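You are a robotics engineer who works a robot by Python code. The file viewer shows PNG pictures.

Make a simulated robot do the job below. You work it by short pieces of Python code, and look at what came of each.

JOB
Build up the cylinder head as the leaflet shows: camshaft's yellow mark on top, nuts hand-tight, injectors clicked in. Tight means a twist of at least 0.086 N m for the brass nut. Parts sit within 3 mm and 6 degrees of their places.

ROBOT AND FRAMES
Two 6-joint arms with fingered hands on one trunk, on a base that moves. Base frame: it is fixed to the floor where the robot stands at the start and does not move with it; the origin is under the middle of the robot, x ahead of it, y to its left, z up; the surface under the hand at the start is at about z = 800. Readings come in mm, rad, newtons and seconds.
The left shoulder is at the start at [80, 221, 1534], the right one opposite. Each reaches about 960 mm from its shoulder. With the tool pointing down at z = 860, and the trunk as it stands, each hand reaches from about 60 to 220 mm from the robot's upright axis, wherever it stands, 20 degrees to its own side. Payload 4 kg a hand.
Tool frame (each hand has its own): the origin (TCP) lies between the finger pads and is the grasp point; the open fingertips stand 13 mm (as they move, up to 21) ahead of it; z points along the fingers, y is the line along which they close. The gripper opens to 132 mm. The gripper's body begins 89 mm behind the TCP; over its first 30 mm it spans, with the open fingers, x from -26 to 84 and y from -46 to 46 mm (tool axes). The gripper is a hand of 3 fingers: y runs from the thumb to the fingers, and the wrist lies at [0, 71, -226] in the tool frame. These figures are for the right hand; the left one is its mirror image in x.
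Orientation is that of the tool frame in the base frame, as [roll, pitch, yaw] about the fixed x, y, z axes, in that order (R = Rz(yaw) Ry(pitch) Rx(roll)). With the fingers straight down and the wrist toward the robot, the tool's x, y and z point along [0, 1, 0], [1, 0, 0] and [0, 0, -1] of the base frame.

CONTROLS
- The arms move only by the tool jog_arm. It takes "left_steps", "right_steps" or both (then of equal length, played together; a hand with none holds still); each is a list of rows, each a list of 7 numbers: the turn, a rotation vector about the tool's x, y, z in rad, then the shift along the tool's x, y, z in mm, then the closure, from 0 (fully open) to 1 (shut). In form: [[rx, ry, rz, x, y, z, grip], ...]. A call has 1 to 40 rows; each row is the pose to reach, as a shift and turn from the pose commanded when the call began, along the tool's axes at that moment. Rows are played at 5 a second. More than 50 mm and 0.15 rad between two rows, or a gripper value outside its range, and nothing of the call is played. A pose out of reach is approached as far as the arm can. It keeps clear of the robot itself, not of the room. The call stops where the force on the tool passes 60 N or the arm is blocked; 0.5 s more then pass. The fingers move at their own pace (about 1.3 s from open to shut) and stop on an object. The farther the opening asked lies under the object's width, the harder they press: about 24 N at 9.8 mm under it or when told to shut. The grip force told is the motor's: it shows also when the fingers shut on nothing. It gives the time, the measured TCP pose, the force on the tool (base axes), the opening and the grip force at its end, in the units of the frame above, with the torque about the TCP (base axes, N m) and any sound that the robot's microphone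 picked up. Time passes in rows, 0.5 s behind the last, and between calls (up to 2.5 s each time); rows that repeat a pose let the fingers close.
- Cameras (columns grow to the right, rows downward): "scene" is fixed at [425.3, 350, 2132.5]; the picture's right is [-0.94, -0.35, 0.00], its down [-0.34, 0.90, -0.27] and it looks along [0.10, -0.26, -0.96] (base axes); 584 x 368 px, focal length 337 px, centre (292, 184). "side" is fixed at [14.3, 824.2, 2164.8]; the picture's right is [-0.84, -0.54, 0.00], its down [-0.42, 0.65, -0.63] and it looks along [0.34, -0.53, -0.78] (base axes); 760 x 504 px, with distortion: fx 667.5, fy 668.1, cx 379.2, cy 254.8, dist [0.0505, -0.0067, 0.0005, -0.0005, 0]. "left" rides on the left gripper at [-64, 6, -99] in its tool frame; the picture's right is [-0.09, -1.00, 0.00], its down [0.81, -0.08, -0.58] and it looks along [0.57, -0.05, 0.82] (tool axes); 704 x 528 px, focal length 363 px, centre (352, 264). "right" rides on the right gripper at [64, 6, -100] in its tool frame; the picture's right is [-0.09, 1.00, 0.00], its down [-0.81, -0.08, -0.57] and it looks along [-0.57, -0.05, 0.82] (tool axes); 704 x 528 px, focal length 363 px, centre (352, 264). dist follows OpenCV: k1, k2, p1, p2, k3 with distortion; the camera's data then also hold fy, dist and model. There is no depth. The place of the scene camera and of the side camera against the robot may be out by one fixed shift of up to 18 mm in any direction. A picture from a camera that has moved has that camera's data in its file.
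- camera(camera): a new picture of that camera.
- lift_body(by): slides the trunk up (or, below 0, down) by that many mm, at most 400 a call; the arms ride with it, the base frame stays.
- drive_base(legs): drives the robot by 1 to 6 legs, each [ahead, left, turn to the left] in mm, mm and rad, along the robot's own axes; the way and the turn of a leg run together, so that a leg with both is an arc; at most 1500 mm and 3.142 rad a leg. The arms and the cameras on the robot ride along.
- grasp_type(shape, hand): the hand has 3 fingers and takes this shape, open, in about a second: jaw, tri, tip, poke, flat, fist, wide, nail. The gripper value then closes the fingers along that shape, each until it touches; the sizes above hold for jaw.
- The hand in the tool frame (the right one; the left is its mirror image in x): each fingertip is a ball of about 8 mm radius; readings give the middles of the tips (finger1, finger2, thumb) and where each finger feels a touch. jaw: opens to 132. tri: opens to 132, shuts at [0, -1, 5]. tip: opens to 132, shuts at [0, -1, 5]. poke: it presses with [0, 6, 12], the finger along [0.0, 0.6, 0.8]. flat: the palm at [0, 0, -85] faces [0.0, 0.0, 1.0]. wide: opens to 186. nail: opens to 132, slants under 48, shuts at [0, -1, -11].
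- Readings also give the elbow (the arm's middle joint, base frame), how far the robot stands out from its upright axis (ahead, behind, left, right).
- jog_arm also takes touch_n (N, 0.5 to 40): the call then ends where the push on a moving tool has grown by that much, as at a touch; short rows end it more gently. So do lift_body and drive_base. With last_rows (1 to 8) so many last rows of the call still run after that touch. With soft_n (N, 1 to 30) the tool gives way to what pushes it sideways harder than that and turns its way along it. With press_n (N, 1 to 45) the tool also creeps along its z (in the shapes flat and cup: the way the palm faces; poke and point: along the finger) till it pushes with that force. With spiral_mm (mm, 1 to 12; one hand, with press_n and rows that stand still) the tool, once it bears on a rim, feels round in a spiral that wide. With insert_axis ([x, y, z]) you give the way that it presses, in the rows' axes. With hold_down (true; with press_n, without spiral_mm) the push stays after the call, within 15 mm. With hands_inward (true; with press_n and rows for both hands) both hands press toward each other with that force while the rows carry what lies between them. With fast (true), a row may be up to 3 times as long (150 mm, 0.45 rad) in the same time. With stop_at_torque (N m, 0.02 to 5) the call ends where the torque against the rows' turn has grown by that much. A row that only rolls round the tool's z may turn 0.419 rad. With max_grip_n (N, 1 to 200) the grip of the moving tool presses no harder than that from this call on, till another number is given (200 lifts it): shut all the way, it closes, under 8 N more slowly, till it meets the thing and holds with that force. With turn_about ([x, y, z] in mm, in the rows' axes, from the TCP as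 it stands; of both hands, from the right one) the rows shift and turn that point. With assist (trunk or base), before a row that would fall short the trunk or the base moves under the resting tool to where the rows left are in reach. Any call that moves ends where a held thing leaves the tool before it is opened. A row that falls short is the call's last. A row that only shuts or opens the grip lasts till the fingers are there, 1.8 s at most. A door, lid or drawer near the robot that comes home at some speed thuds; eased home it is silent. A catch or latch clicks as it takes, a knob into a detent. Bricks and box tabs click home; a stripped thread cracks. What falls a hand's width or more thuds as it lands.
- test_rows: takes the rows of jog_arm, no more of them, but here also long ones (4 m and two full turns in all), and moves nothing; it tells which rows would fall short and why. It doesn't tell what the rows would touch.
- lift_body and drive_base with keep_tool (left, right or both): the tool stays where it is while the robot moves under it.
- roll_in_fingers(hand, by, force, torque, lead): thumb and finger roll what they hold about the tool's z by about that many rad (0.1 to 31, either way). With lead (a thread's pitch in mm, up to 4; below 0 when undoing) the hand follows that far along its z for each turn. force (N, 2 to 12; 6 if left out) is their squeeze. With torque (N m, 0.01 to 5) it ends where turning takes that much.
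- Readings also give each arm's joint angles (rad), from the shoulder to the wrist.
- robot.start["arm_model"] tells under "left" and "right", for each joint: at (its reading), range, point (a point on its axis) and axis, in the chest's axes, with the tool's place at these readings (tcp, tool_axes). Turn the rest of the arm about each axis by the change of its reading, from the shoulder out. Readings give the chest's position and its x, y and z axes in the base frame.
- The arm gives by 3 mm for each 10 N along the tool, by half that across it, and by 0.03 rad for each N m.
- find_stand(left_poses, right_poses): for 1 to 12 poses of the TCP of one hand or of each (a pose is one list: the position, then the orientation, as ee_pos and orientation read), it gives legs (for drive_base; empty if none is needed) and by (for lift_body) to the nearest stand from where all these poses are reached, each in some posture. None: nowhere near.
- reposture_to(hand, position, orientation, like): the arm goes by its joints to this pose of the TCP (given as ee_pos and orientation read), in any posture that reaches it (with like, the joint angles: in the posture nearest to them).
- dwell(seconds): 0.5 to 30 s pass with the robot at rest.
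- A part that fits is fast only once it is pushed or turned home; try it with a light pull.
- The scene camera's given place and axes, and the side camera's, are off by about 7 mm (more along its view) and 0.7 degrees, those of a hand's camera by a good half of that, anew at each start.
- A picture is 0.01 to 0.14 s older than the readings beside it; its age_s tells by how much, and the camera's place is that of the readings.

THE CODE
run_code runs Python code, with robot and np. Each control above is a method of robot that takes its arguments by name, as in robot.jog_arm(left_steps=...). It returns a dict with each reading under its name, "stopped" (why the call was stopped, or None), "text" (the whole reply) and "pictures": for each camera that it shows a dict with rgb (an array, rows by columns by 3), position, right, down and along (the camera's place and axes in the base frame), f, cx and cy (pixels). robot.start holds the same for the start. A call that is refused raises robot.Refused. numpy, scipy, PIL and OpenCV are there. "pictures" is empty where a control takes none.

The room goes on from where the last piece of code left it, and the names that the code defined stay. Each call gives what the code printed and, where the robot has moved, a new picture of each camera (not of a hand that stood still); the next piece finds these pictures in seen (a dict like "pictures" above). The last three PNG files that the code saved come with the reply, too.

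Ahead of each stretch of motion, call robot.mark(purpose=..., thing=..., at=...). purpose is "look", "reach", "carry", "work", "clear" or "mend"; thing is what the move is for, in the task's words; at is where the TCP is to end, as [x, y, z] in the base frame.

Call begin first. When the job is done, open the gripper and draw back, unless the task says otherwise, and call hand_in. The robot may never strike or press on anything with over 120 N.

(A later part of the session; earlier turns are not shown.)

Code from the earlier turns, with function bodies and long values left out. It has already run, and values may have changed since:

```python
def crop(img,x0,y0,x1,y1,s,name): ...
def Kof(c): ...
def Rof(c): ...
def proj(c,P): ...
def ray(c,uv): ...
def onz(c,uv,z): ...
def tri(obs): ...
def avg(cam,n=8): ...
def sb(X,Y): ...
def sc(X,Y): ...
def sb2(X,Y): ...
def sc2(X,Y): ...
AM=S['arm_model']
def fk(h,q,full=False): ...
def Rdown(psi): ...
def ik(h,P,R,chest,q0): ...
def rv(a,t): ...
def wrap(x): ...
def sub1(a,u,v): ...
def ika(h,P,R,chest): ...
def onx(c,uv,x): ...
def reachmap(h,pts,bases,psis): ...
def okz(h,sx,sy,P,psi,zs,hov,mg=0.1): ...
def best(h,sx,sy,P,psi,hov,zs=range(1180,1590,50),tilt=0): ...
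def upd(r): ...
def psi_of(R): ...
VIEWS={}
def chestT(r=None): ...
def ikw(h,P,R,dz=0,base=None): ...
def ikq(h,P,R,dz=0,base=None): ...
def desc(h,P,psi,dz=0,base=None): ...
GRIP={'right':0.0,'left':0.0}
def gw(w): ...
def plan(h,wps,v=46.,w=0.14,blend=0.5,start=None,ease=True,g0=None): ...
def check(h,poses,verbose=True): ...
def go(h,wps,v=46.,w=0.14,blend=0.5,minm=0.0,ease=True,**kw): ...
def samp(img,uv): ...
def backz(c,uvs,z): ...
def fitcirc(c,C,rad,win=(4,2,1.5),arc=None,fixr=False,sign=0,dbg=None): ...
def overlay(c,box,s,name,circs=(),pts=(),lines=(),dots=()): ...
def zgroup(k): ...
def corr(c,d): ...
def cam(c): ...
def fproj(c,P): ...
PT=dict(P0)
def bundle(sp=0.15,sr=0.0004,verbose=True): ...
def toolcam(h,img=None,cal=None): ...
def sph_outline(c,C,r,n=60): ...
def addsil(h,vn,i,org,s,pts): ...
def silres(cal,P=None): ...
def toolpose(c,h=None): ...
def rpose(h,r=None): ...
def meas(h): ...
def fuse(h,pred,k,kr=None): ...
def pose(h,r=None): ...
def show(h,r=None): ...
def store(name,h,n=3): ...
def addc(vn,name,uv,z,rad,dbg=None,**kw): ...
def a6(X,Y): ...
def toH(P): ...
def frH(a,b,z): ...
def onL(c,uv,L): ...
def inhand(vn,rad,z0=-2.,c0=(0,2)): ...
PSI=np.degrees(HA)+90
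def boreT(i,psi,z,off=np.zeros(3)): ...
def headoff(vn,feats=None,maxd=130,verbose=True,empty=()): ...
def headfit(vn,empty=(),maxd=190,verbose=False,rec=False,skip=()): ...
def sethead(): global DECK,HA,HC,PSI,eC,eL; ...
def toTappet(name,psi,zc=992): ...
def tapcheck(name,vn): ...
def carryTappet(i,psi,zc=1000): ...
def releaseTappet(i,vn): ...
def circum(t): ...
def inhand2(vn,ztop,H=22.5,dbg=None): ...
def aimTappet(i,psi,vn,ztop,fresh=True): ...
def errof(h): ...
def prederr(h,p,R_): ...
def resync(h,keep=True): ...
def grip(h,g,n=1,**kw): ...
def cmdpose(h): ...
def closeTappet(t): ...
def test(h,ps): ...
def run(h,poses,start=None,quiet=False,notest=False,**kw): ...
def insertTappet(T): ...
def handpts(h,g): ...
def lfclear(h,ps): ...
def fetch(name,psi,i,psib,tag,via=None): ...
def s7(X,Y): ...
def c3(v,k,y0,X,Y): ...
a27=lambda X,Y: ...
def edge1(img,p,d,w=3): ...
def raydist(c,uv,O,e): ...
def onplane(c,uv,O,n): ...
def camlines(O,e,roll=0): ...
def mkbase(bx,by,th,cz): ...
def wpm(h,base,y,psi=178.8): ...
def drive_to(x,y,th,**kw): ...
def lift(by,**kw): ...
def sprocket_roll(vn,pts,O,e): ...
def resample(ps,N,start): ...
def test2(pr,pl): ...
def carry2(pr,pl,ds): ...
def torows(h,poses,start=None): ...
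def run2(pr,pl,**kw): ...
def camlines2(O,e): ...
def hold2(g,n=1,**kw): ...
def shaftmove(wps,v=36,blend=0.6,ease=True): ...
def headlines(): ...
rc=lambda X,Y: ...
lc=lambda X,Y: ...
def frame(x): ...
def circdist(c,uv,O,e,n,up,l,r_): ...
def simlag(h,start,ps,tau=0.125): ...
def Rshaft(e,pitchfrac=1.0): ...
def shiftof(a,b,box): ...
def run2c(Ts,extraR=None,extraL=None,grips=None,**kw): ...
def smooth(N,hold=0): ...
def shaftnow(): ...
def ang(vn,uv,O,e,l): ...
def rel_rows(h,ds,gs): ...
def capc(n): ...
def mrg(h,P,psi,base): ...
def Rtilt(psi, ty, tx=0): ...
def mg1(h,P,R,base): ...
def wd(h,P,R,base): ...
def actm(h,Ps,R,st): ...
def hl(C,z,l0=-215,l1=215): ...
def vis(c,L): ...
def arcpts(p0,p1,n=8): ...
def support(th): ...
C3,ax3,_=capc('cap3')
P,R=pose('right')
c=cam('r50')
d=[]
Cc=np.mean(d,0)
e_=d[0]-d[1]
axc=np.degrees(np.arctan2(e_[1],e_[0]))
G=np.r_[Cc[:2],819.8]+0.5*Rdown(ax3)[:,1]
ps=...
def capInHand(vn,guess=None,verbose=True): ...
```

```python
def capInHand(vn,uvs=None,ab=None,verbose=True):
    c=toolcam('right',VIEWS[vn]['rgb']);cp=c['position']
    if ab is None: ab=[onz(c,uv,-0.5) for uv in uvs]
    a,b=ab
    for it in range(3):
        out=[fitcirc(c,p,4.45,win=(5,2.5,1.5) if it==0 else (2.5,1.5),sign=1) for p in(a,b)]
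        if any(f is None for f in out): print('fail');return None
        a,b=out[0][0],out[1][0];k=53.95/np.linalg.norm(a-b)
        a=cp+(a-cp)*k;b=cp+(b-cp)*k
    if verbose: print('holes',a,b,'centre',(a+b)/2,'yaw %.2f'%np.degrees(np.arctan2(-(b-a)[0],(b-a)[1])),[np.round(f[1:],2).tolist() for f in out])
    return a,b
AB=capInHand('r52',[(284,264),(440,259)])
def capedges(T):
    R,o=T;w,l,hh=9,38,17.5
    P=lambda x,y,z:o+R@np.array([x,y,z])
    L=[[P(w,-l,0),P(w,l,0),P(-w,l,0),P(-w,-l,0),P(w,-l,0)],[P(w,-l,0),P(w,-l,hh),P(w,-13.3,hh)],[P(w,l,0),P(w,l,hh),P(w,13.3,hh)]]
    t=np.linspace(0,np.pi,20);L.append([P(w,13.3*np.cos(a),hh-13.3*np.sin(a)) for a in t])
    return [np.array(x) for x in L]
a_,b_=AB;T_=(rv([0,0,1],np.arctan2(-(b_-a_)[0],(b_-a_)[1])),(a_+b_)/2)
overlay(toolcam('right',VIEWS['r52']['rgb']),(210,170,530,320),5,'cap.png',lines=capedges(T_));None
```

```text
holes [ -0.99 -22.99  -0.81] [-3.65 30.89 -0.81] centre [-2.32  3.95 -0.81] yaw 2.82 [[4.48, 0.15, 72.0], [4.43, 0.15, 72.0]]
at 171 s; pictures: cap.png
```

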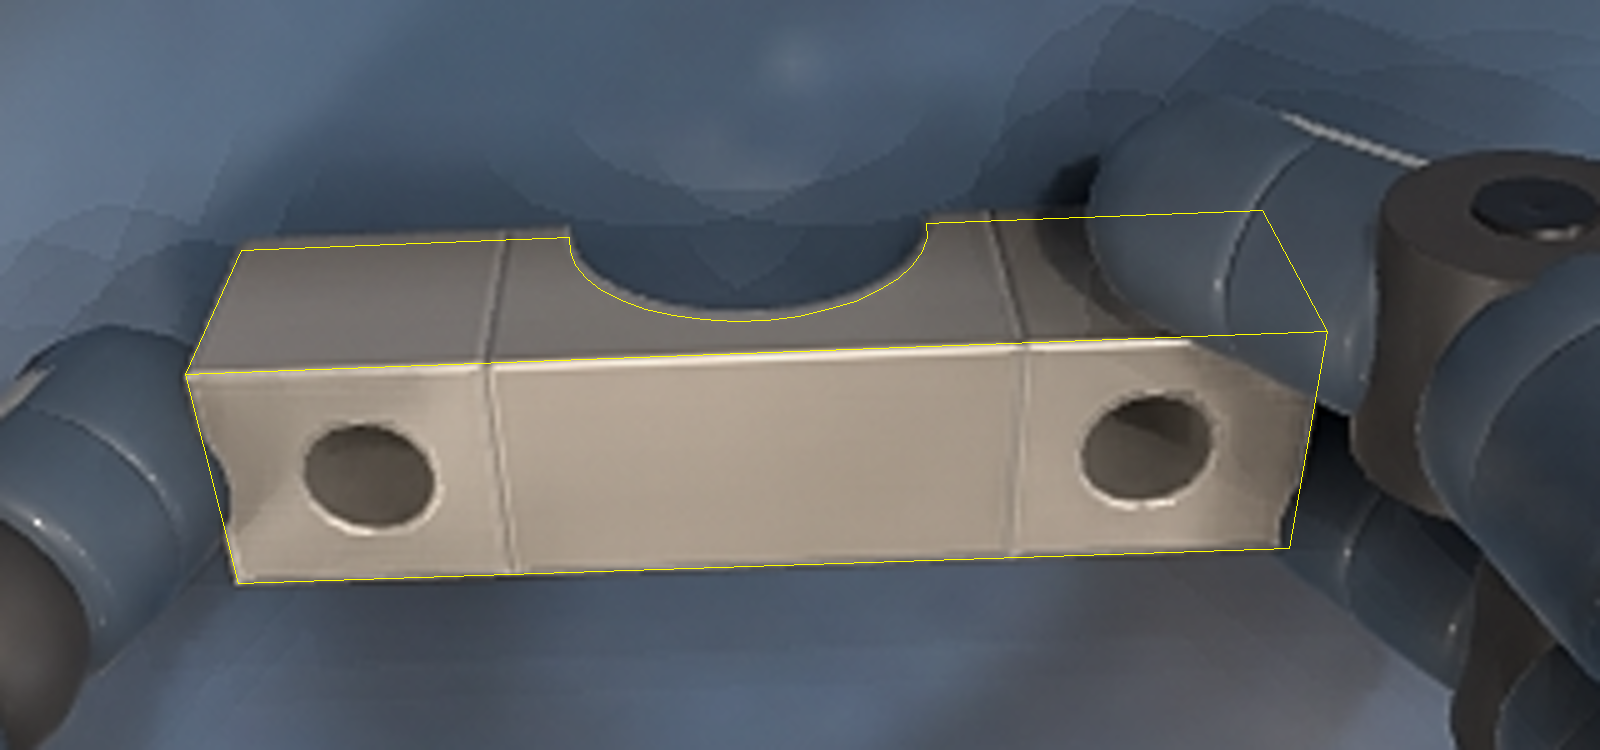

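```python
CAPH=19.0
def capTarget(AB,L,zbot,off=np.zeros(3),dyaw=0.):
    a,b=AB;yaw=np.degrees(np.arctan2(-(b-a)[0],(b-a)[1]));R=Rdown(PSI+yaw+dyaw)
    return frH(0,L,zbot+CAPH)+off-R@((a+b)/2),R
Pt,Rt=capTarget(AB,192,68);print(Pt,psi_of(Rt))
P,R=pose('right');g=GRIP['right']
ps=plan('right',[(P+[0,0,22],R,g),(P+[-4,4,75],Rdown(82),g),(np.array([735,-15,1003.]),Rdown(128),g),(Pt+[8,-20,14],Rdown(psi_of(Rt)-5),g),(Pt,Rt,g)],v=40,w=0.135)
check('right',ps);print(lfclear('right',ps))
for p,r_,g in ps: print(np.round(toH(p)),round(psi_of(r_),1),round(lfclear('right',[(p,r_,g)])))
```

```text
[630.12 201.73 989.32] -178.33929464842646
19 rows; min margin 0.17 j5 at row 2; elbow min 1130; max joint step 0.17
31.338770698912143
[149. -96. -66.] 54.6 31
[148. -95. -48.] 60.6 41
[147. -94. -34.] 68.0 44
[146. -93. -21.] 75.4 44
[144. -90.  -6.] 82.7 45
[140. -80.  11.] 90.1 49
[135. -70.  28.] 97.5 52
[129. -59.  45.] 104.9 62
[124. -48.  63.] 112.3 76
[119. -37.  80.] 119.6 93
[112. -23.  95.] 127.0 96
[100.   1. 100.] 134.4 92
[ 85.  31. 100.] 141.8 97
[ 69.  60. 100.] 149.2 109
[ 54.  90. 100.] 156.6 122
[ 39. 119. 100.] 163.9 136
[ 24. 149. 100.] 171.3 149
[  9. 178.  92.] 178.7 159
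[  4. 190.  86.] -178.3 161
at 171 s; pictures: none, as the robot has not moved
```

```python
robot.mark(purpose='carry',thing='cap',at=[float(x) for x in np.round(Pt-[0,0,44])])
r=run('right',ps)
store('r53','right');AB2=capInHand('r53',ab=AB);off=headfit('r53',maxd=260,verbose=True)
```

```text
right t 176.0 stop: None P [630.77 201.64 989.1 ] psi -178.33 z [0.0011, 0.0017] inn [ 0.93 -0.12 -0.31] F [0.2, 1.0, -1.0] T [0.0, 0.02, 0.04] w 65.1 gf 7.4
   tips [[12.2, 36.4, 5.3], [-12.5, 47.5, 5.9], [0.0, -40.4, 4.5]] chest z 1490.0 {'right_touch': [[5.2, 37.3, 2.8], [-11.5, 42.0, 4.5], [0.0, -34.6, 3.7]]}
holes [ -0.82 -23.42  -0.98] [-3.97 30.43 -0.98] centre [-2.39  3.5  -0.98] yaw 3.34 [[4.49, 0.14, 72.0], [4.55, 0.15, 72.0]]
   headfit [-1.01 -0.99  0.34] yaw -0.01 deg ['h6a', 'h6b', 'i4'] rms 0.04 [[0.0075873442231113595, 0.03880482150350417], [-0.029580968484197, -0.07787922843755268], [0.0011981162570009474, 0.05329409763280068]]
at 176 s; pictures: scene, right, side
```

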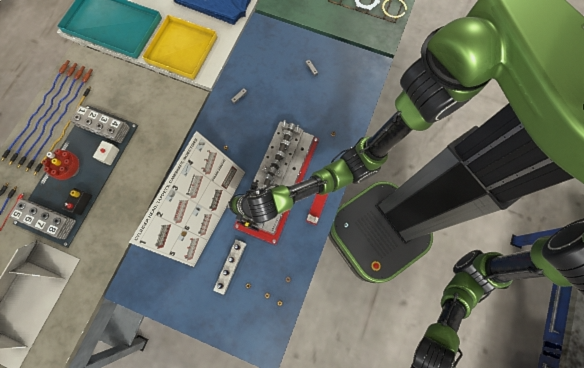

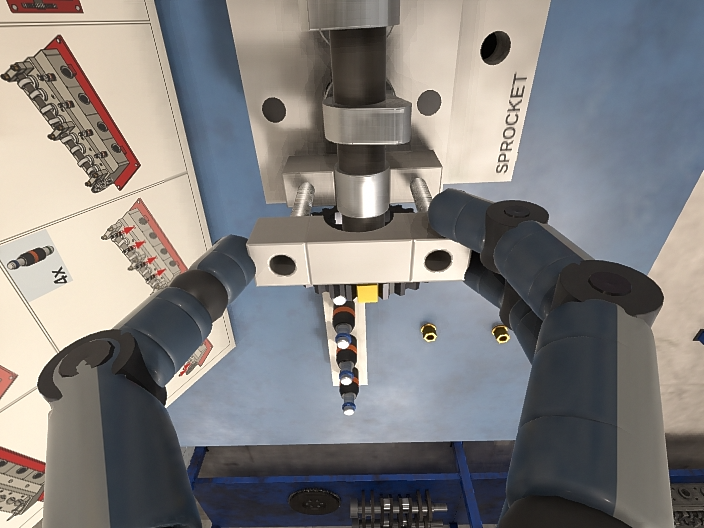

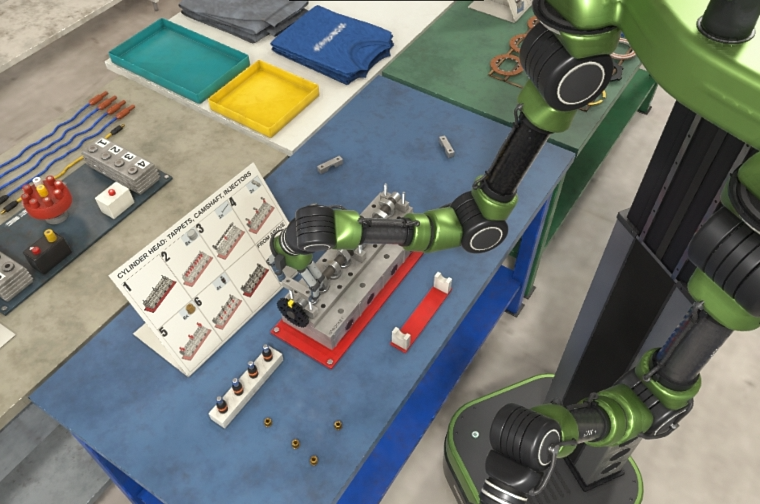

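```python
c=cam('r53');P,R=pose('right')
def studlines(L,off,z0=24.3,z1=60):
    out=[]
    for C in(-27,27):
        for s in(-4,4): out.append(np.array([frH(C+s,L,z0),frH(C+s,L,z1)])+off)
    return out
def capT(AB):
    a_,b_=AB;return (rv([0,0,1],np.arctan2(-(b_-a_)[0],(b_-a_)[1])),(a_+b_)/2)
def capedges(T,hh=19.0):
    R,o=T;w,l=9,38
    P=lambda x,y,z:o+R@np.array([x,y,z])
    L=[[P(w,-l,0),P(w,l,0),P(-w,l,0),P(-w,-l,0),P(w,-l,0)],[P(w,-l,0),P(w,-l,hh),P(w,-13.3,hh)],[P(w,l,0),P(w,l,hh),P(w,13.3,hh)]]
    t=np.linspace(0,np.pi,20);L.append([P(w,13.3*np.cos(a),hh-13.3*np.sin(a)) for a in t])
    return [np.array(x) for x in L]
CE=[P+l@R.T for l in capedges(capT(AB2))]
overlay(c,(230,130,490,320),6,'cap.png',lines=CE+studlines(192,off)+[l+off for l in headlines()[4:]],pts=[frH(0,223.7,24.3+43)+off]);
overlay(toolcam('right',VIEWS['r52']['rgb']),(230,130,490,320),6,'cap0.png',lines=capedges(capT(AB)));
print(toH(onplane(c,(367.5,293),frH(0,223.7,67)+off,np.array([0,0,1.]))-off))
```

```text
[ -0.55 222.8   67.  ]
at 176 s; pictures: cap.png, cap0.png
```

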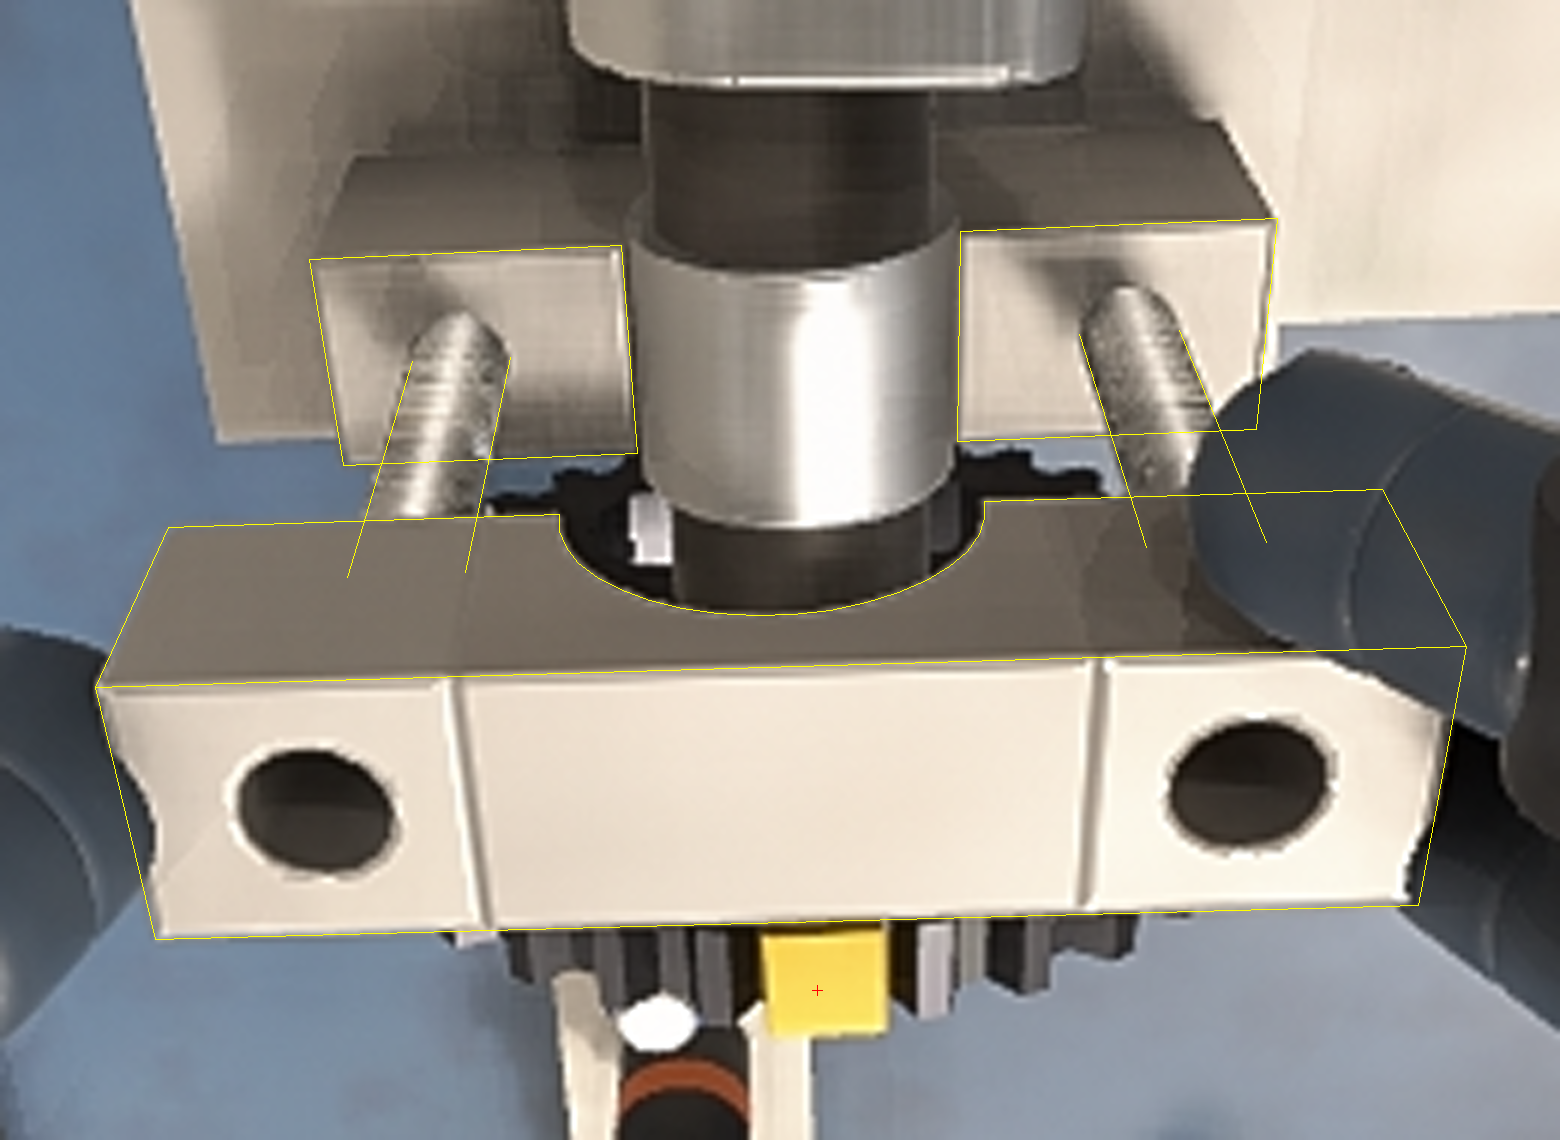

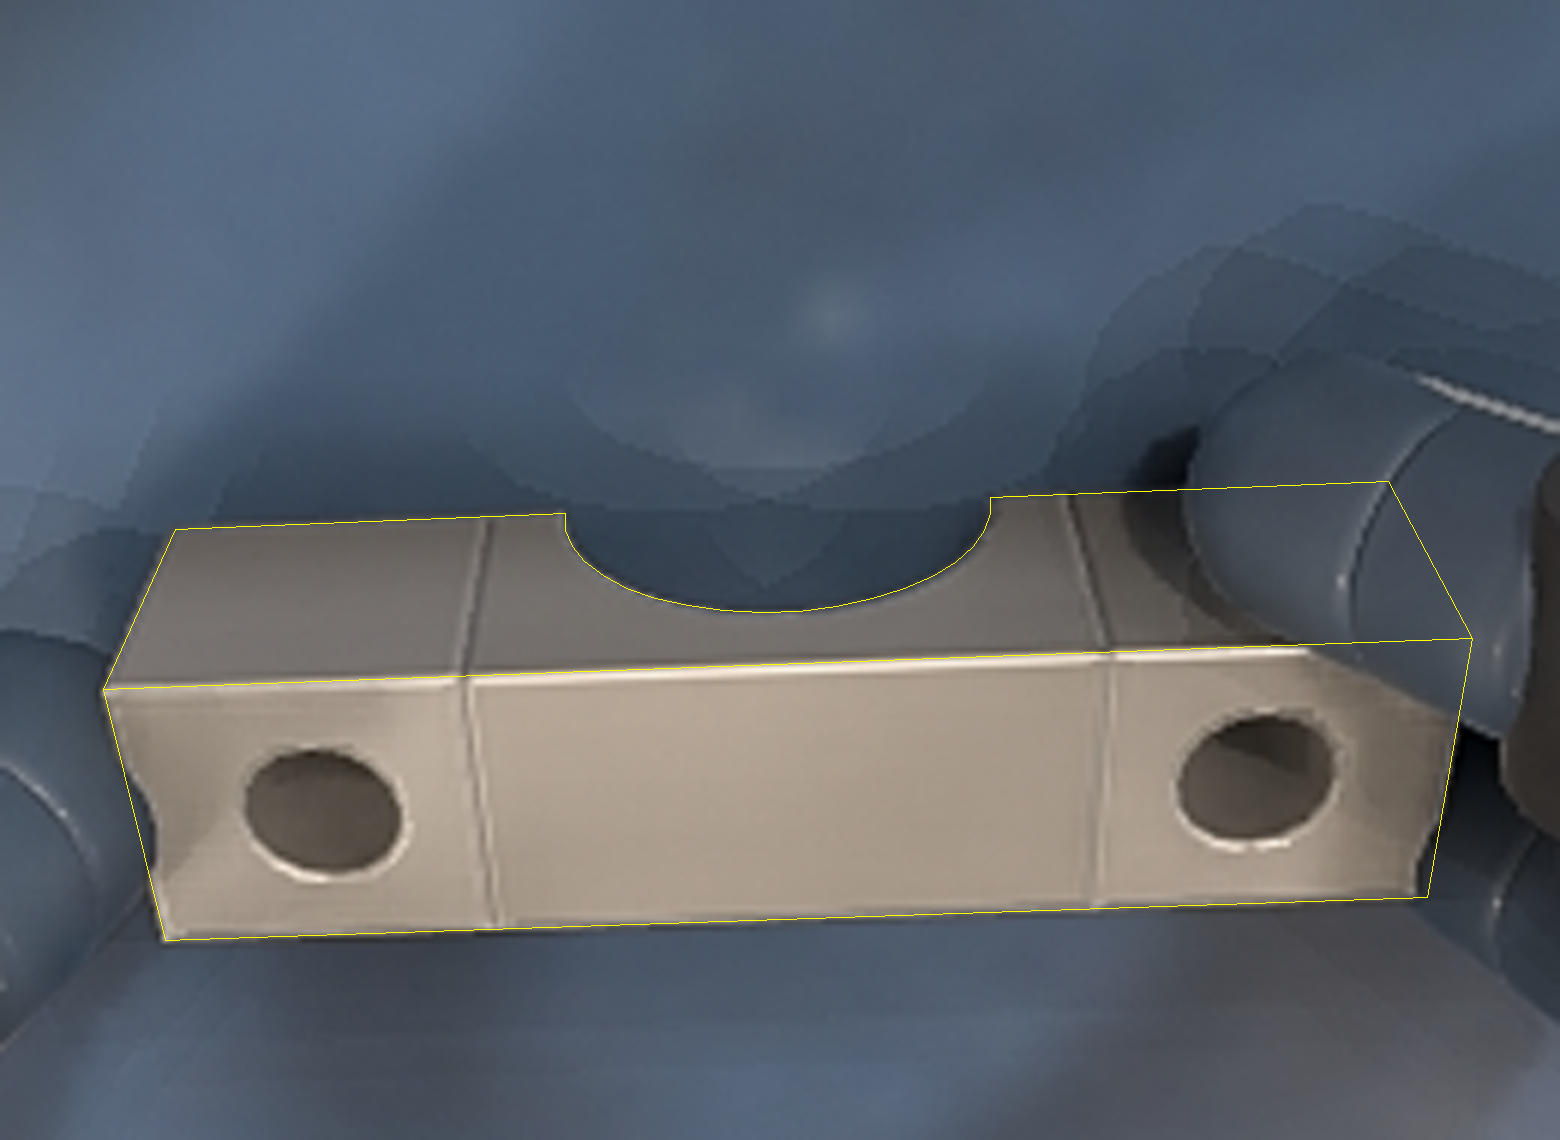

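```python
def lowerCap(AB,L,off,z0=64,touch=4.0,zend=22.8):
    g=GRIP['right'];ps=[]
    for z in [z0,z0-3,z0-6,z0-9]+list(np.arange(z0-13.5,zend+1,-4.5))+[zend]:
        Pt,Rt=capTarget(AB,L,z,off);ps.append((Pt,Rt,g))
    check('right',ps)
    r=run('right',ps,touch_n=touch);P,R=pose('right')
    print('cap bottom at',toH(P+R@((AB[0]+AB[1])/2)-off)-[0,0,CAPH]);return r
r=lowerCap(AB2,192,off)
store('r54','right');AB3=capInHand('r54',ab=AB2);off2=headfit('r54',maxd=260)
if AB3 is not None and off2 is not None:
    P,R=pose('right');print([toH(P+R@x-off2) for x in AB3])
```

```text
11 rows; min margin 0.59 j5 at row 0; elbow min 1128; max joint step 0.01
right t 178.8 stop: None P [628.49 200.83 944.69] psi -177.80 z [-0.0, 0.0011] inn [-0.72  0.57  1.5 ] F [0.5, 1.6, 1.8] T [-0.01, 0.05, -0.02] w 65.3 gf 8.0
   tips [[12.2, 36.4, 5.3], [-11.7, 45.9, 5.5], [0.0, -40.4, 4.5]] chest z 1490.0 {'right_touch': [[3.7, 36.2, 2.7], [-11.1, 41.5, 5.1], [0.0, -35.4, 4.0]]}
cap bottom at [ -0.19 192.15  23.2 ]
holes [ -1.13 -24.14  -1.03] [-4.43 29.71 -1.03] centre [-2.78  2.78 -1.03] yaw 3.51 [[4.65, 0.11, 54.0], [4.77, 0.22, 49.0]]
   headfit [-0.32  0.06 -0.89] yaw 0.02 deg ['h6a', 'h6b', 'i4'] rms 0.05 
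[array([ 26.81, 191.44,  43.48]), array([-27.14, 191.58,  43.48])]
at 179 s; pictures: scene, right, side
```

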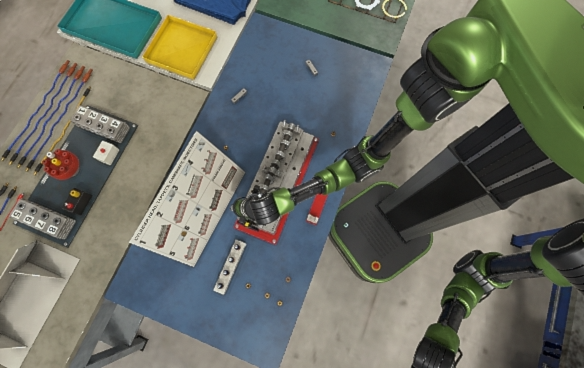

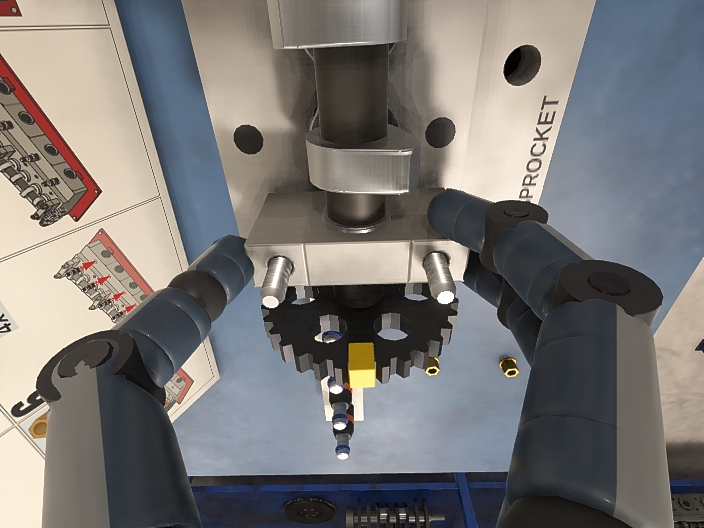

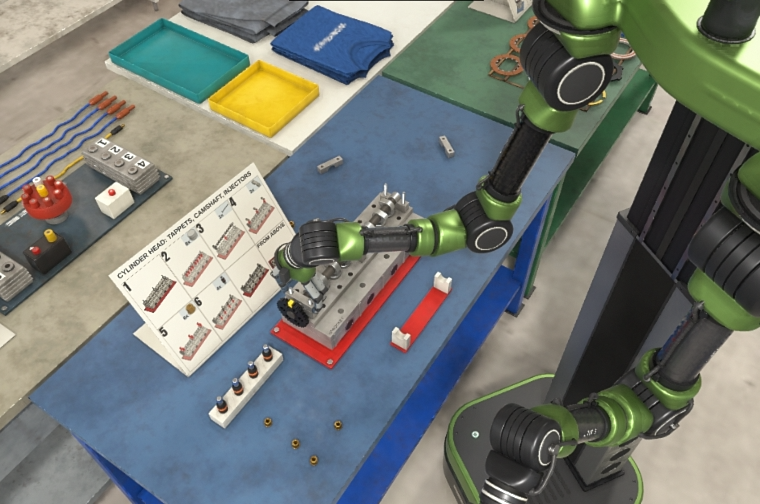

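```python
c=cam('r54')
for C in(27,-27):
    f=fitcirc(c,frH(C,192,60)+off2,2.65,win=(4,2,1.5),sign=-1);print('stud',None if f is None else (toH(f[0]-off2),f[1:]))
C2,ax2,_=capc('cap2');print(C2,ax2)
def armpts(h,P,R,dz=0,base=None):
    s=ikq(h,P,R,dz,base)
    if s is None: return None
    cp,cR=base or chestT();sh=cp+[0,0,dz]+cR@np.array(AM[h]['point'][1]);W=P+R@[0,71,-226]
    return sh,s[3],W
for ty in(0,5,8):
  for dz in(-210,-190,-170,-150,-130):
    def dd(P,psi):
        s=ikq('right',P,Rtilt(psi,ty),dz);return 'X' if s is None else '%.2fj%d e%s'%(s[1],s[2],np.round(toH(s[3])).astype(int).tolist())
    print(ty,dz,[dd(np.r_[C2[:2],z],ax2+3.5) for z in(819,850)],[dd(np.r_[C2[:2],z],ps_) for z,ps_ in((890,100),)],[dd(frH(0,0,z),182.3) for z in(42,100)])
```

```text
stud (array([ 27.55, 193.41,  60.  ]), (np.float64(2.55437449769744), 0.13899952954402503, 72))
stud (array([-27.28, 193.42,  60.  ]), (np.float64(2.6537365297421798), 0.13654672364267326, 72))
[ 902.95 -290.12  820.31] 67.36391213384584
0 -210 ['0.35j5 e[-29, -191, 197]', '0.26j5 e[-33, -191, 190]'] ['0.39j5 e[-62, -188, 146]'] ['0.11j6 e[-275, -111, 12]', 'X']
0 -190 ['0.37j3 e[-21, -192, 231]', '0.31j5 e[-31, -191, 213]'] ['0.43j5 e[-65, -188, 162]'] ['0.13j6 e[-289, -119, 28]', '0.03j5 e[-244, -95, 43]']
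0 -170 ['X', '0.38j5 e[-26, -192, 242]'] ['0.47j5 e[-67, -188, 180]'] ['0.15j6 e[-303, -126, 45]', '0.09j6 e[-260, -103, 56]']
0 -150 ['X', 'X'] ['0.51j5 e[-68, -188, 198]'] ['0.17j6 e[-316, -132, 63]', '0.11j6 e[-276, -112, 72]']
0 -130 ['X', 'X'] ['0.56j5 e[-69, -188, 218]'] ['0.18j6 e[-327, -138, 82]', '0.13j6 e[-291, -119, 88]']
5 -210 ['0.33j5 e[-52, -187, 160]', '0.26j5 e[-52, -187, 159]'] ['0.42j5 e[-77, -189, 128]'] ['0.15j6 e[-278, -118, 10]', 'X']
5 -190 ['0.38j5 e[-50, -187, 183]', '0.30j5 e[-52, -187, 179]'] ['0.46j5 e[-81, -189, 144]'] ['0.16j6 e[-294, -125, 27]', '0.05j5 e[-246, -104, 41]']
5 -170 ['0.44j5 e[-45, -187, 209]', '0.35j5 e[-51, -187, 201]'] ['0.50j5 e[-84, -189, 161]'] ['0.17j6 e[-308, -132, 44]', '0.11j5 e[-263, -112, 55]']
5 -150 ['0.42j3 e[-37, -188, 242]', '0.40j5 e[-48, -187, 225]'] ['0.54j5 e[-86, -188, 178]'] ['0.19j6 e[-321, -138, 62]', '0.15j6 e[-280, -119, 70]']
5 -130 ['X', '0.47j5 e[-42, -188, 254]'] ['0.58j5 e[-87, -188, 197]'] ['0.20j6 e[-333, -143, 81]', '0.16j6 e[-295, -126, 86]']
8 -210 ['0.33j5 e[-64, -184, 144]', '0.27j5 e[-63, -185, 145]'] ['0.44j5 e[-86, -190, 118]'] ['0.17j3 e[-281, -123, 9]', 'X']
8 -190 ['0.38j5 e[-63, -185, 165]', '0.31j5 e[-63, -184, 164]'] ['0.48j5 e[-90, -189, 134]'] ['0.18j6 e[-297, -129, 26]', '0.06j5 e[-248, -109, 39]']
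8 -170 ['0.43j5 e[-60, -185, 188]', '0.35j5 e[-63, -184, 184]'] ['0.52j5 e[-94, -189, 151]'] ['0.19j6 e[-312, -135, 43]', '0.13j5 e[-266, -117, 53]']
8 -150 ['0.49j5 e[-55, -185, 215]', '0.40j5 e[-62, -185, 206]'] ['0.56j5 e[-96, -189, 168]'] ['0.20j6 e[-325, -141, 62]', '0.17j3 e[-283, -124, 69]']
8 -130 ['0.45j3 e[-46, -186, 248]', '0.45j5 e[-58, -185, 230]'] ['0.60j5 e[-98, -188, 186]'] ['0.20j6 e[-337, -146, 81]', '0.18j6 e[-299, -130, 86]']
at 179 s; pictures: none, as the robot has not moved
```

```python
STUDZ=61.2;CAPH=19.1
P,R=pose('right');TY=5
H2=np.r_[C2[:2]+[-4,0],1042.]
ps=[(P,R,gw(88))]*2+plan('right',[(P+[0,0,52],R,gw(90)),(np.array([700,60,1030.]),Rtilt(160,2),gw(92)),(H2,Rtilt(95,TY),gw(94))],v=46,w=0.135,g0=gw(88))
check('right',ps);print(lfclear('right',ps))
for p,r_,g in ps: print(np.round(toH(p)),round(psi_of(r_),1),round(132*(1-g)),round(lfclear('right',[(p,r_,g)])))
print(test('right',ps))
```

```text
17 rows; min margin 0.44 j5 at row 11; elbow min 1128; max joint step 0.17
85.60868412071234
[  2. 189.  42.] -177.8 88 128
[  2. 189.  42.] -177.8 88 128
[  3. 188.  67.] -178.0 89 140
[ 12. 171.  95.] 179.3 90 146
[ 31. 135. 106.] 173.6 91 133
[ 51.  97. 116.] 167.6 91 119
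[ 72.  59. 124.] 161.4 92 105
[ 94.  21. 128.] 154.6 92 88
[116. -17. 129.] 147.6 92 86
[139. -54. 130.] 140.5 93 104
[161. -92. 132.] 133.4 93 111
[ 184. -130.  133.] 126.3 93 110
[ 206. -168.  134.] 119.1 93 124
[ 229. -206.  136.] 112.0 93 143
[ 251. -243.  137.] 104.9 94 168
[ 274. -281.  138.] 97.8 94 201
[ 283. -296.  139.] 95.0 94 217
True
at 179 s; pictures: scene, side
```

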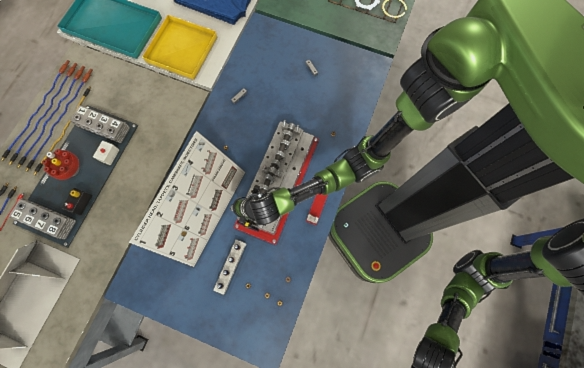

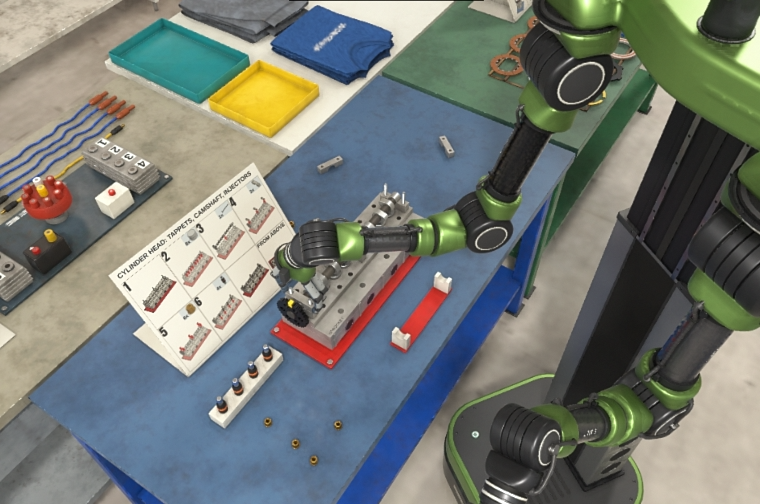

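```python
robot.mark(purpose='clear',thing='cap',at=[float(x) for x in np.round(P+[0,0,52])])
r=grip('right',gw(88),1)
robot.mark(purpose='reach',thing='cap',at=[903,-290,820])
r=run('right',ps[2:])
lift(-155);show('right')
def capOnTable(vn,n):
    c=cam(vn);d=[]
    for k in(n+'a',n+'b'):
        f=fitcirc(c,PT[k],4.45,win=(6,2.5,1.5),sign=1);print(k,None if f is None else (np.round(f[0]-PT[k],2),np.round(f[1:],2)));d.append(f[0])
    Cc=np.mean(d,0);e_=d[0]-d[1];axc=np.degrees(np.arctan2(e_[1],e_[0]));print(Cc,axc,np.linalg.norm(e_));return Cc,axc
store('r55','right');Cc,axc=capOnTable('r55','cap2')
```

```text
right t 180.0 stop: None P [628.52 200.63 944.67] psi -177.80 z [0.0001, 0.0012] inn [ 0.18 -1.36 -0.13] F [0.3, -0.9, 0.9] T [0.03, -0.02, 0.03] w 89.0 gf 0.1
   tips [[12.0, 51.5, 5.1], [-12.3, 52.7, 5.9], [-0.4, -53.1, 3.9]] chest z 1490.0 {'left_mean force': [0.12, 0.09, -0.04], 'right_mean force': [0.53, 1.01, 0.93]}
right t 183.6 stop: None P [ 899.58 -290.98 1042.13] psi 95.18 z [0.0853, 0.0066] inn [ 0.9  -1.22  0.18] F [0.3, 0.6, -0.2] T [0.01, 0.0, -0.02] w 94.8 gf 0.0
   tips [[12.0, 53.1, 4.7], [-12.1, 53.7, 6.0], [-0.3, -55.6, 4.3]] chest z 1490.4 {}
lift None [38.4, -73.3, 1336.0] [-588.0, 252.0] 186.0
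right t 186.0 stop: None P [ 900.08 -290.94  888.46] psi 95.22 z [0.086, 0.0059] inn [ 1.57 -1.38  0.64] F [0.6, 0.2, -0.2] T [0.01, -0.03, -0.01] w 94.8 gf 0.1
   tips [[12.0, 53.1, 4.7], [-12.1, 53.7, 6.0], [-0.3, -55.6, 4.3]] chest z 1336.0 {}
cap2a (array([-0.66, -0.06,  0.  ]), array([ 4.46,  0.13, 72.  ]))
cap2b (array([-0.5 ,  0.36,  0.  ]), array([ 4.48,  0.12, 72.  ]))
[ 902.37 -289.97  820.31] 67.34733903686876 53.86034736253321
at 186 s; pictures: scene, right, left, side
```

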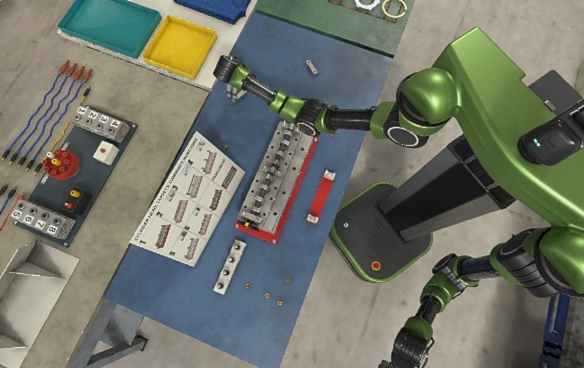

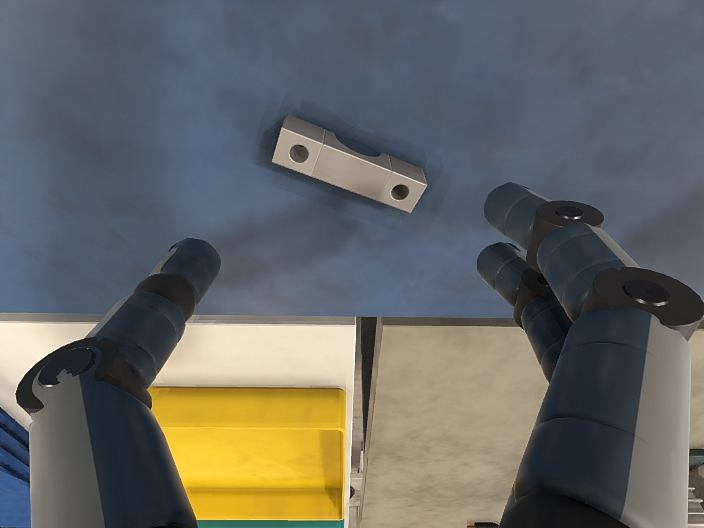

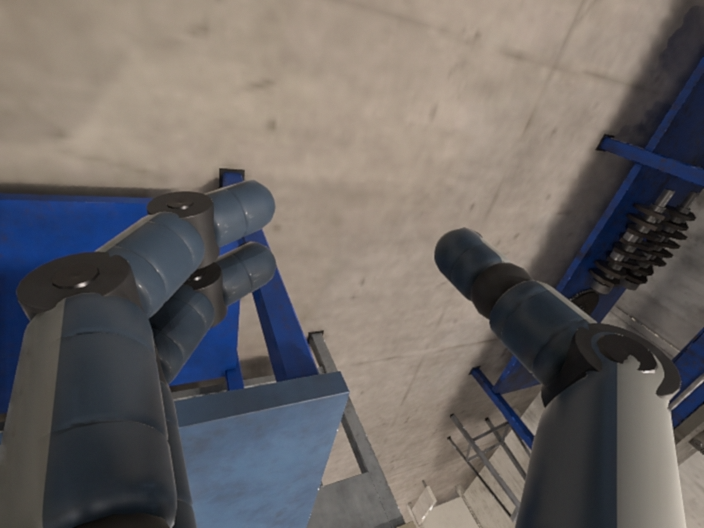

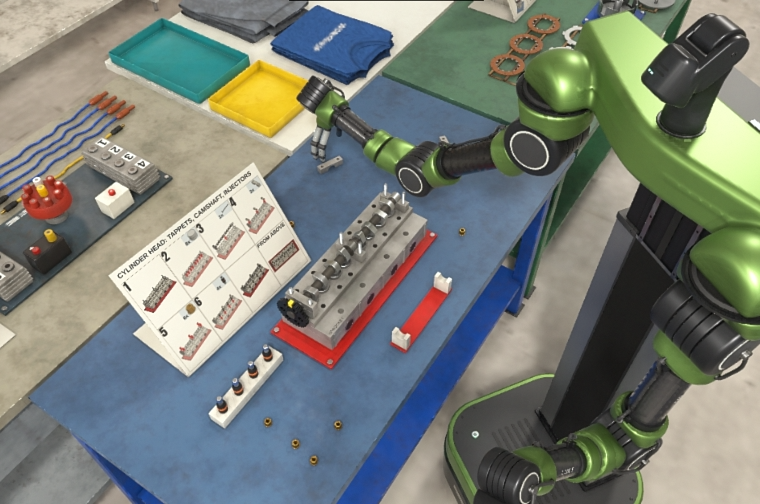

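```python
def graspCap(Cc,axc,ty,side=1):
    R=Rtilt(axc-3.5*side,ty);G=np.r_[Cc[:2],814.3]-R@[2.6*side,0.3,5.2]
    return G,R
G,Rg=graspCap(Cc,axc,TY)
ps=plan('right',[(G+[0,0,27],Rtilt(psi_of(Rg)+3,TY),gw(93)),(G+[0,0,19],Rg,gw(93)),(G,Rg,gw(92))],v=18,w=0.135)
check('right',ps)
for p,r_,g in ps: print(p,round(psi_of(r_),1),round(132*(1-g)))
def capMeasure(vn,ABt=None,ABb=None):
    """holes on a level plane; returns them in the tool frame"""
    c=cam(vn);P,R=VIEWS[vn]['pose'];cp=c['position']
    a,b=ABb if ABb is not None else [P+R@x for x in ABt]
    z=(a[2]+b[2])/2;a=np.r_[a[:2],z];b=np.r_[b[:2],z]
    for it in range(3):
        out=[fitcirc(c,p,4.45,win=(6,3,1.5) if it==0 else (2.5,1.5),sign=1) for p in(a,b)]
        if any(f is None for f in out): print('fail');return None
        a,b=out[0][0],out[1][0];k=53.95/np.linalg.norm(a-b);a=cp+(a-cp)*k;b=cp+(b-cp)*k
    a,b=R.T@(a-P),R.T@(b-P)
    if a[1]>b[1]: a,b=b,a
    print('holes',a,b,'centre',(a+b)/2,'yaw %.2f'%np.degrees(np.arctan2(-(b-a)[0],(b-a)[1])),[np.round(f[1:],2).tolist() for f in out]);return a,b
r=run('right',ps);store('r56','right');AB=capMeasure('r56',ABb=(PT['cap2a'],PT['cap2b']))
```

```text
7 rows; min margin 0.22 j3 at row 6; elbow min 1082; max joint step 0.17
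[ 900.66 -290.98  882.58] 91.2 94
[ 901.61 -291.03  872.78] 84.6 94
[ 902.57 -291.09  862.97] 77.9 93
[ 903.49 -291.15  852.95] 71.3 93
[ 904.06 -291.18  840.85] 65.8 93
[ 904.15 -291.18  825.9 ] 64.0 92
[ 904.15 -291.18  819.71] 63.8 92
right t 188.3 stop: None P [ 904.53 -290.97  819.39] psi 63.88 z [0.0768, -0.0374] inn [ 0.64  0.37 -0.53] F [0.3, -0.7, 0.5] T [-0.01, 0.0, -0.03] w 93.5 gf 0.1
   tips [[12.0, 53.1, 4.7], [-12.7, 54.4, 5.6], [0.1, -54.9, 4.5]] chest z 1334.3 {}
holes [  1.17 -26.48  -0.79] [ 4.43 27.37 -1.06] centre [ 2.8   0.44 -0.92] yaw -3.47 [[4.48, 0.14, 72.0], [4.45, 0.15, 72.0]]
at 188 s; pictures: scene, right, side
```

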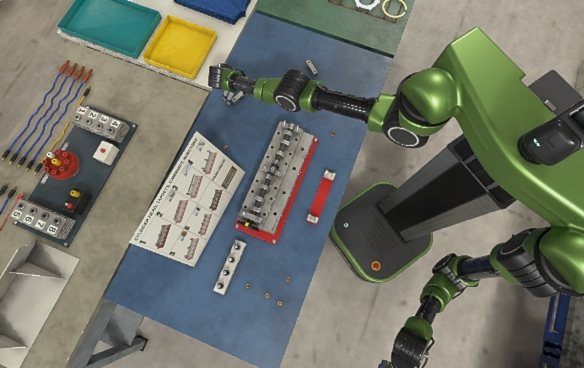

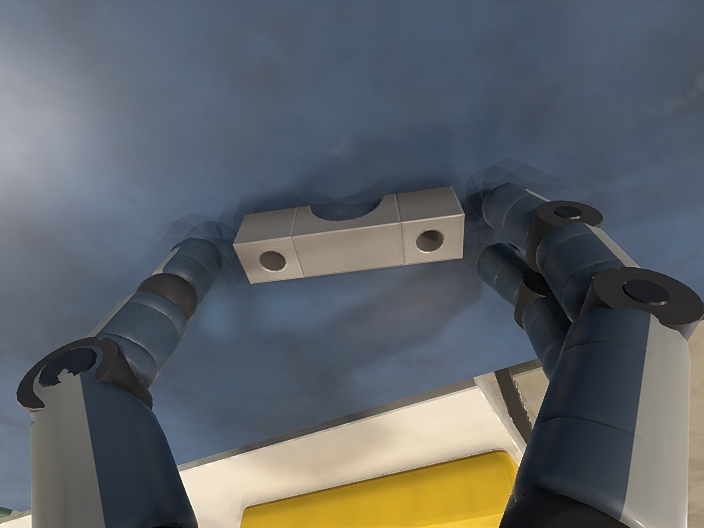

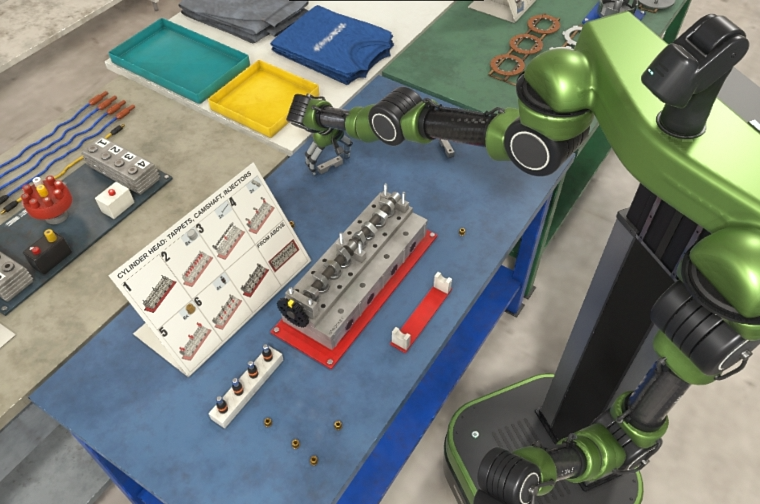

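```python
r=grip('right',gw(62),1,max_grip_n=15)
store('r57','right');AB=capMeasure('r57',ABt=AB)
RC=pose('right')[1].copy()   # tool orientation at which the cap is level
def capTarget(AB,L,zbot,off=np.zeros(3)):
    a,b=AB;d=RC@(b-a);R=rv([0,0,1],np.radians(PSI)-np.arctan2(d[1],d[0]))@RC
    return frH(0,L,zbot+CAPH)+off-R@((a+b)/2),R
Pt,Rt=capTarget(AB,0,69);print(Pt,psi_of(Rt))
P,R=pose('right');g=GRIP['right']
Z=lambda d:rv([0,0,1],np.radians(d))
ps=plan('right',[(P+[0,0,22],R,g),(P+[-25,25,75],Z(22)@R,g),(np.array([735,-110,1002.]),Z(-42)@Rt,g),(Pt+[14,-16,12],Z(-5)@Rt,g),(Pt,Rt,g)],v=42,w=0.135)
check('right',ps);print(lfclear('right',ps),test('right',ps))
for p,r_,g in ps: print(np.round(toH(p)),round(psi_of(r_),1),round(lfclear('right',[(p,r_,g)])),np.round(toH(ikq('right',p,r_)[3])))
```

```text
right t 189.9 stop: None P [ 904.57 -290.92  819.34] psi 63.89 z [0.0766, -0.0372] inn [ 0.26  0.29 -0.33] F [0.9, 0.7, -0.1] T [0.0, -0.01, -0.02] w 64.9 gf 6.0
   tips [[12.2, 46.0, 5.1], [-11.6, 35.0, 5.1], [0.6, -42.1, 3.4]] chest z 1334.3 {'left_mean force': [0.03, -0.13, 0.05], 'right_mean force': [-0.18, -0.06, 0.08], 'right_touch': [[11.1, 40.5, 5.2], None, [1.3, -35.4, 3.8]]}
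holes [  0.6  -24.13  -1.28] [ 5.   29.64 -1.64] centre [ 2.8   2.76 -1.46] yaw -4.67 [[4.46, 0.15, 72.0], [4.43, 0.15, 70.0]]
[625.25  14.58 990.01] 174.15102349308012
16 rows; min margin 0.13 j5 at row 10; elbow min 967; max joint step 0.27
133.80932301204714 True
[ 286. -295.  -64.] 65.7 169 [ -39. -188.  231.]
[ 279. -288.  -42.] 72.1 162 [ -61. -183.  198.]
[ 270. -279.  -24.] 79.6 157 [ -80. -178.  176.]
[ 257. -266.   -6.] 87.3 153 [ -98. -172.  157.]
[ 234. -243.   12.] 94.9 149 [-121. -163.  136.]
[ 210. -218.   30.] 102.5 154 [-142. -154.  121.]
[ 186. -192.   48.] 110.1 142 [-160. -146.  109.]
[ 161. -167.   65.] 117.8 136 [-176. -139.  100.]
[ 137. -142.   83.] 125.4 134 [-188. -132.   94.]
[ 114. -118.   96.] 133.0 142 [-200. -126.   89.]
[ 93. -95.  99.] 140.6 150 [-214. -122.   83.]
[ 73. -73.  99.] 148.2 142 [-230. -119.   78.]
[ 52. -51.  99.] 155.9 139 [-244. -117.   73.]
[ 32. -29.  99.] 163.5 143 [-257. -115.   70.]
[12. -7. 92.] 171.1 151 [-273. -116.   65.]
[ 3.  3. 87.] 174.2 154 [-282. -117.   63.]
at 190 s; pictures: scene, right, side
```

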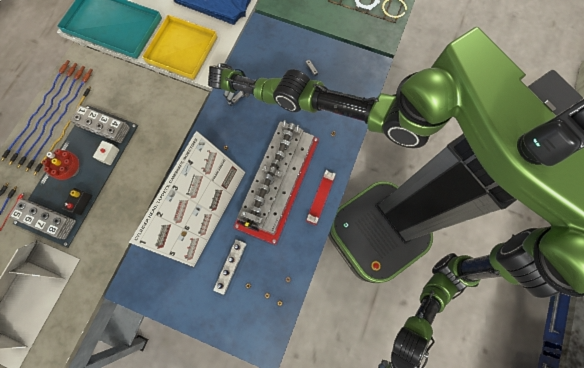

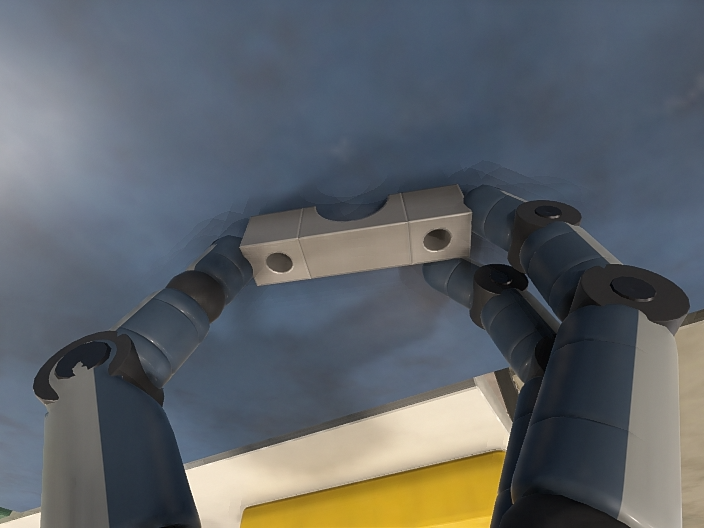

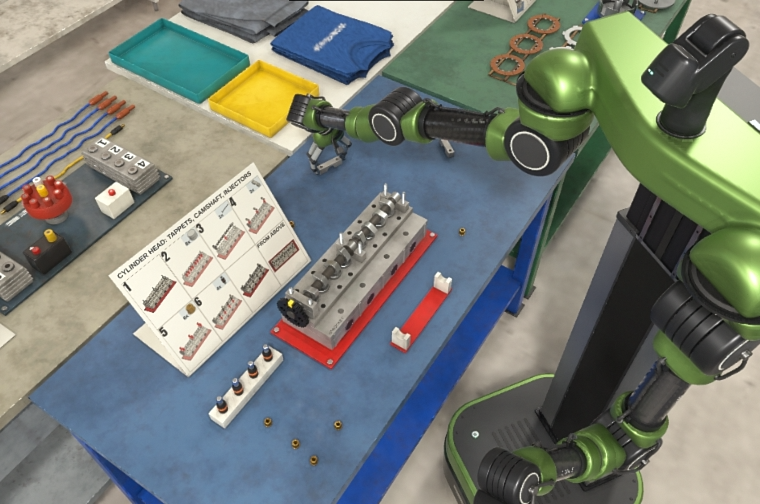

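```python
robot.mark(purpose='carry',thing='cap',at=[float(x) for x in np.round(Pt-[0,0,45])])
ps=[(p,r_,gw(58)) for p,r_,g in ps]
r=run('right',ps)
store('r58','right');AB2=capMeasure('r58',ABt=AB);off=headfit('r58',maxd=260,verbose=True)
def capShow(vn,AB,L,off,name='cap.png'):
    c=cam(vn);P,R=VIEWS[vn]['pose'];a,b=[P+R@x for x in AB];y=(b-a)/np.linalg.norm(b-a);z=np.array([0,0,-1.]);x=np.cross(y,z)
    CE=capedges((np.c_[x,y,z],(a+b)/2),CAPH);k={-192:0,0:2,192:4}[L]
    overlay(c,(230,130,490,320),6,name,lines=CE+studlines(L,off)+[l+off for l in headlines()[k:k+2]])
    print('holes in head frame',toH(a-off),toH(b-off))
capShow('r58',AB2,0,off)
```

```text
right t 194.1 stop: None P [624.43  13.69 990.93] psi 174.20 z [0.0101, 0.0861] inn [-1.18 -1.27  1.32] F [0.0, 0.0, -0.7] T [-0.03, 0.02, 0.0] w 62.5 gf 10.9
   tips [[12.2, 46.0, 5.1], [-12.3, 28.7, 3.0], [0.1, -40.4, 3.4]] chest z 1335.0 {'right_touch': [[11.2, 41.2, 4.9], None, [0.0, -34.5, 4.2]]}
holes [ -2.11 -23.66   4.21] [ 2.08 30.13  3.78] centre [-0.02  3.23  4.  ] yaw -4.46 [[4.35, 0.43, 72.0], [4.38, 0.38, 35.0]]
   headfit [-0.31  0.01 -0.58] yaw -0.06 deg ['h3a', 'h3b', 'h5a', 'h6a', 'h6b'] rms 0.05 [[0.06854158705644409, -0.023746172222757878], [-0.09361389647506257, -0.03131937238595128], [0.009277985011692635, 0.0024264018799158293], [0.05019542883911754, 0.09871792452355521], [-0.02179907364029532, 0.021908649612726094]]
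holes in head frame [26.27  2.32 84.41] [-27.68   2.47  84.41]
at 194 s; pictures: scene, right, side, cap.png
```

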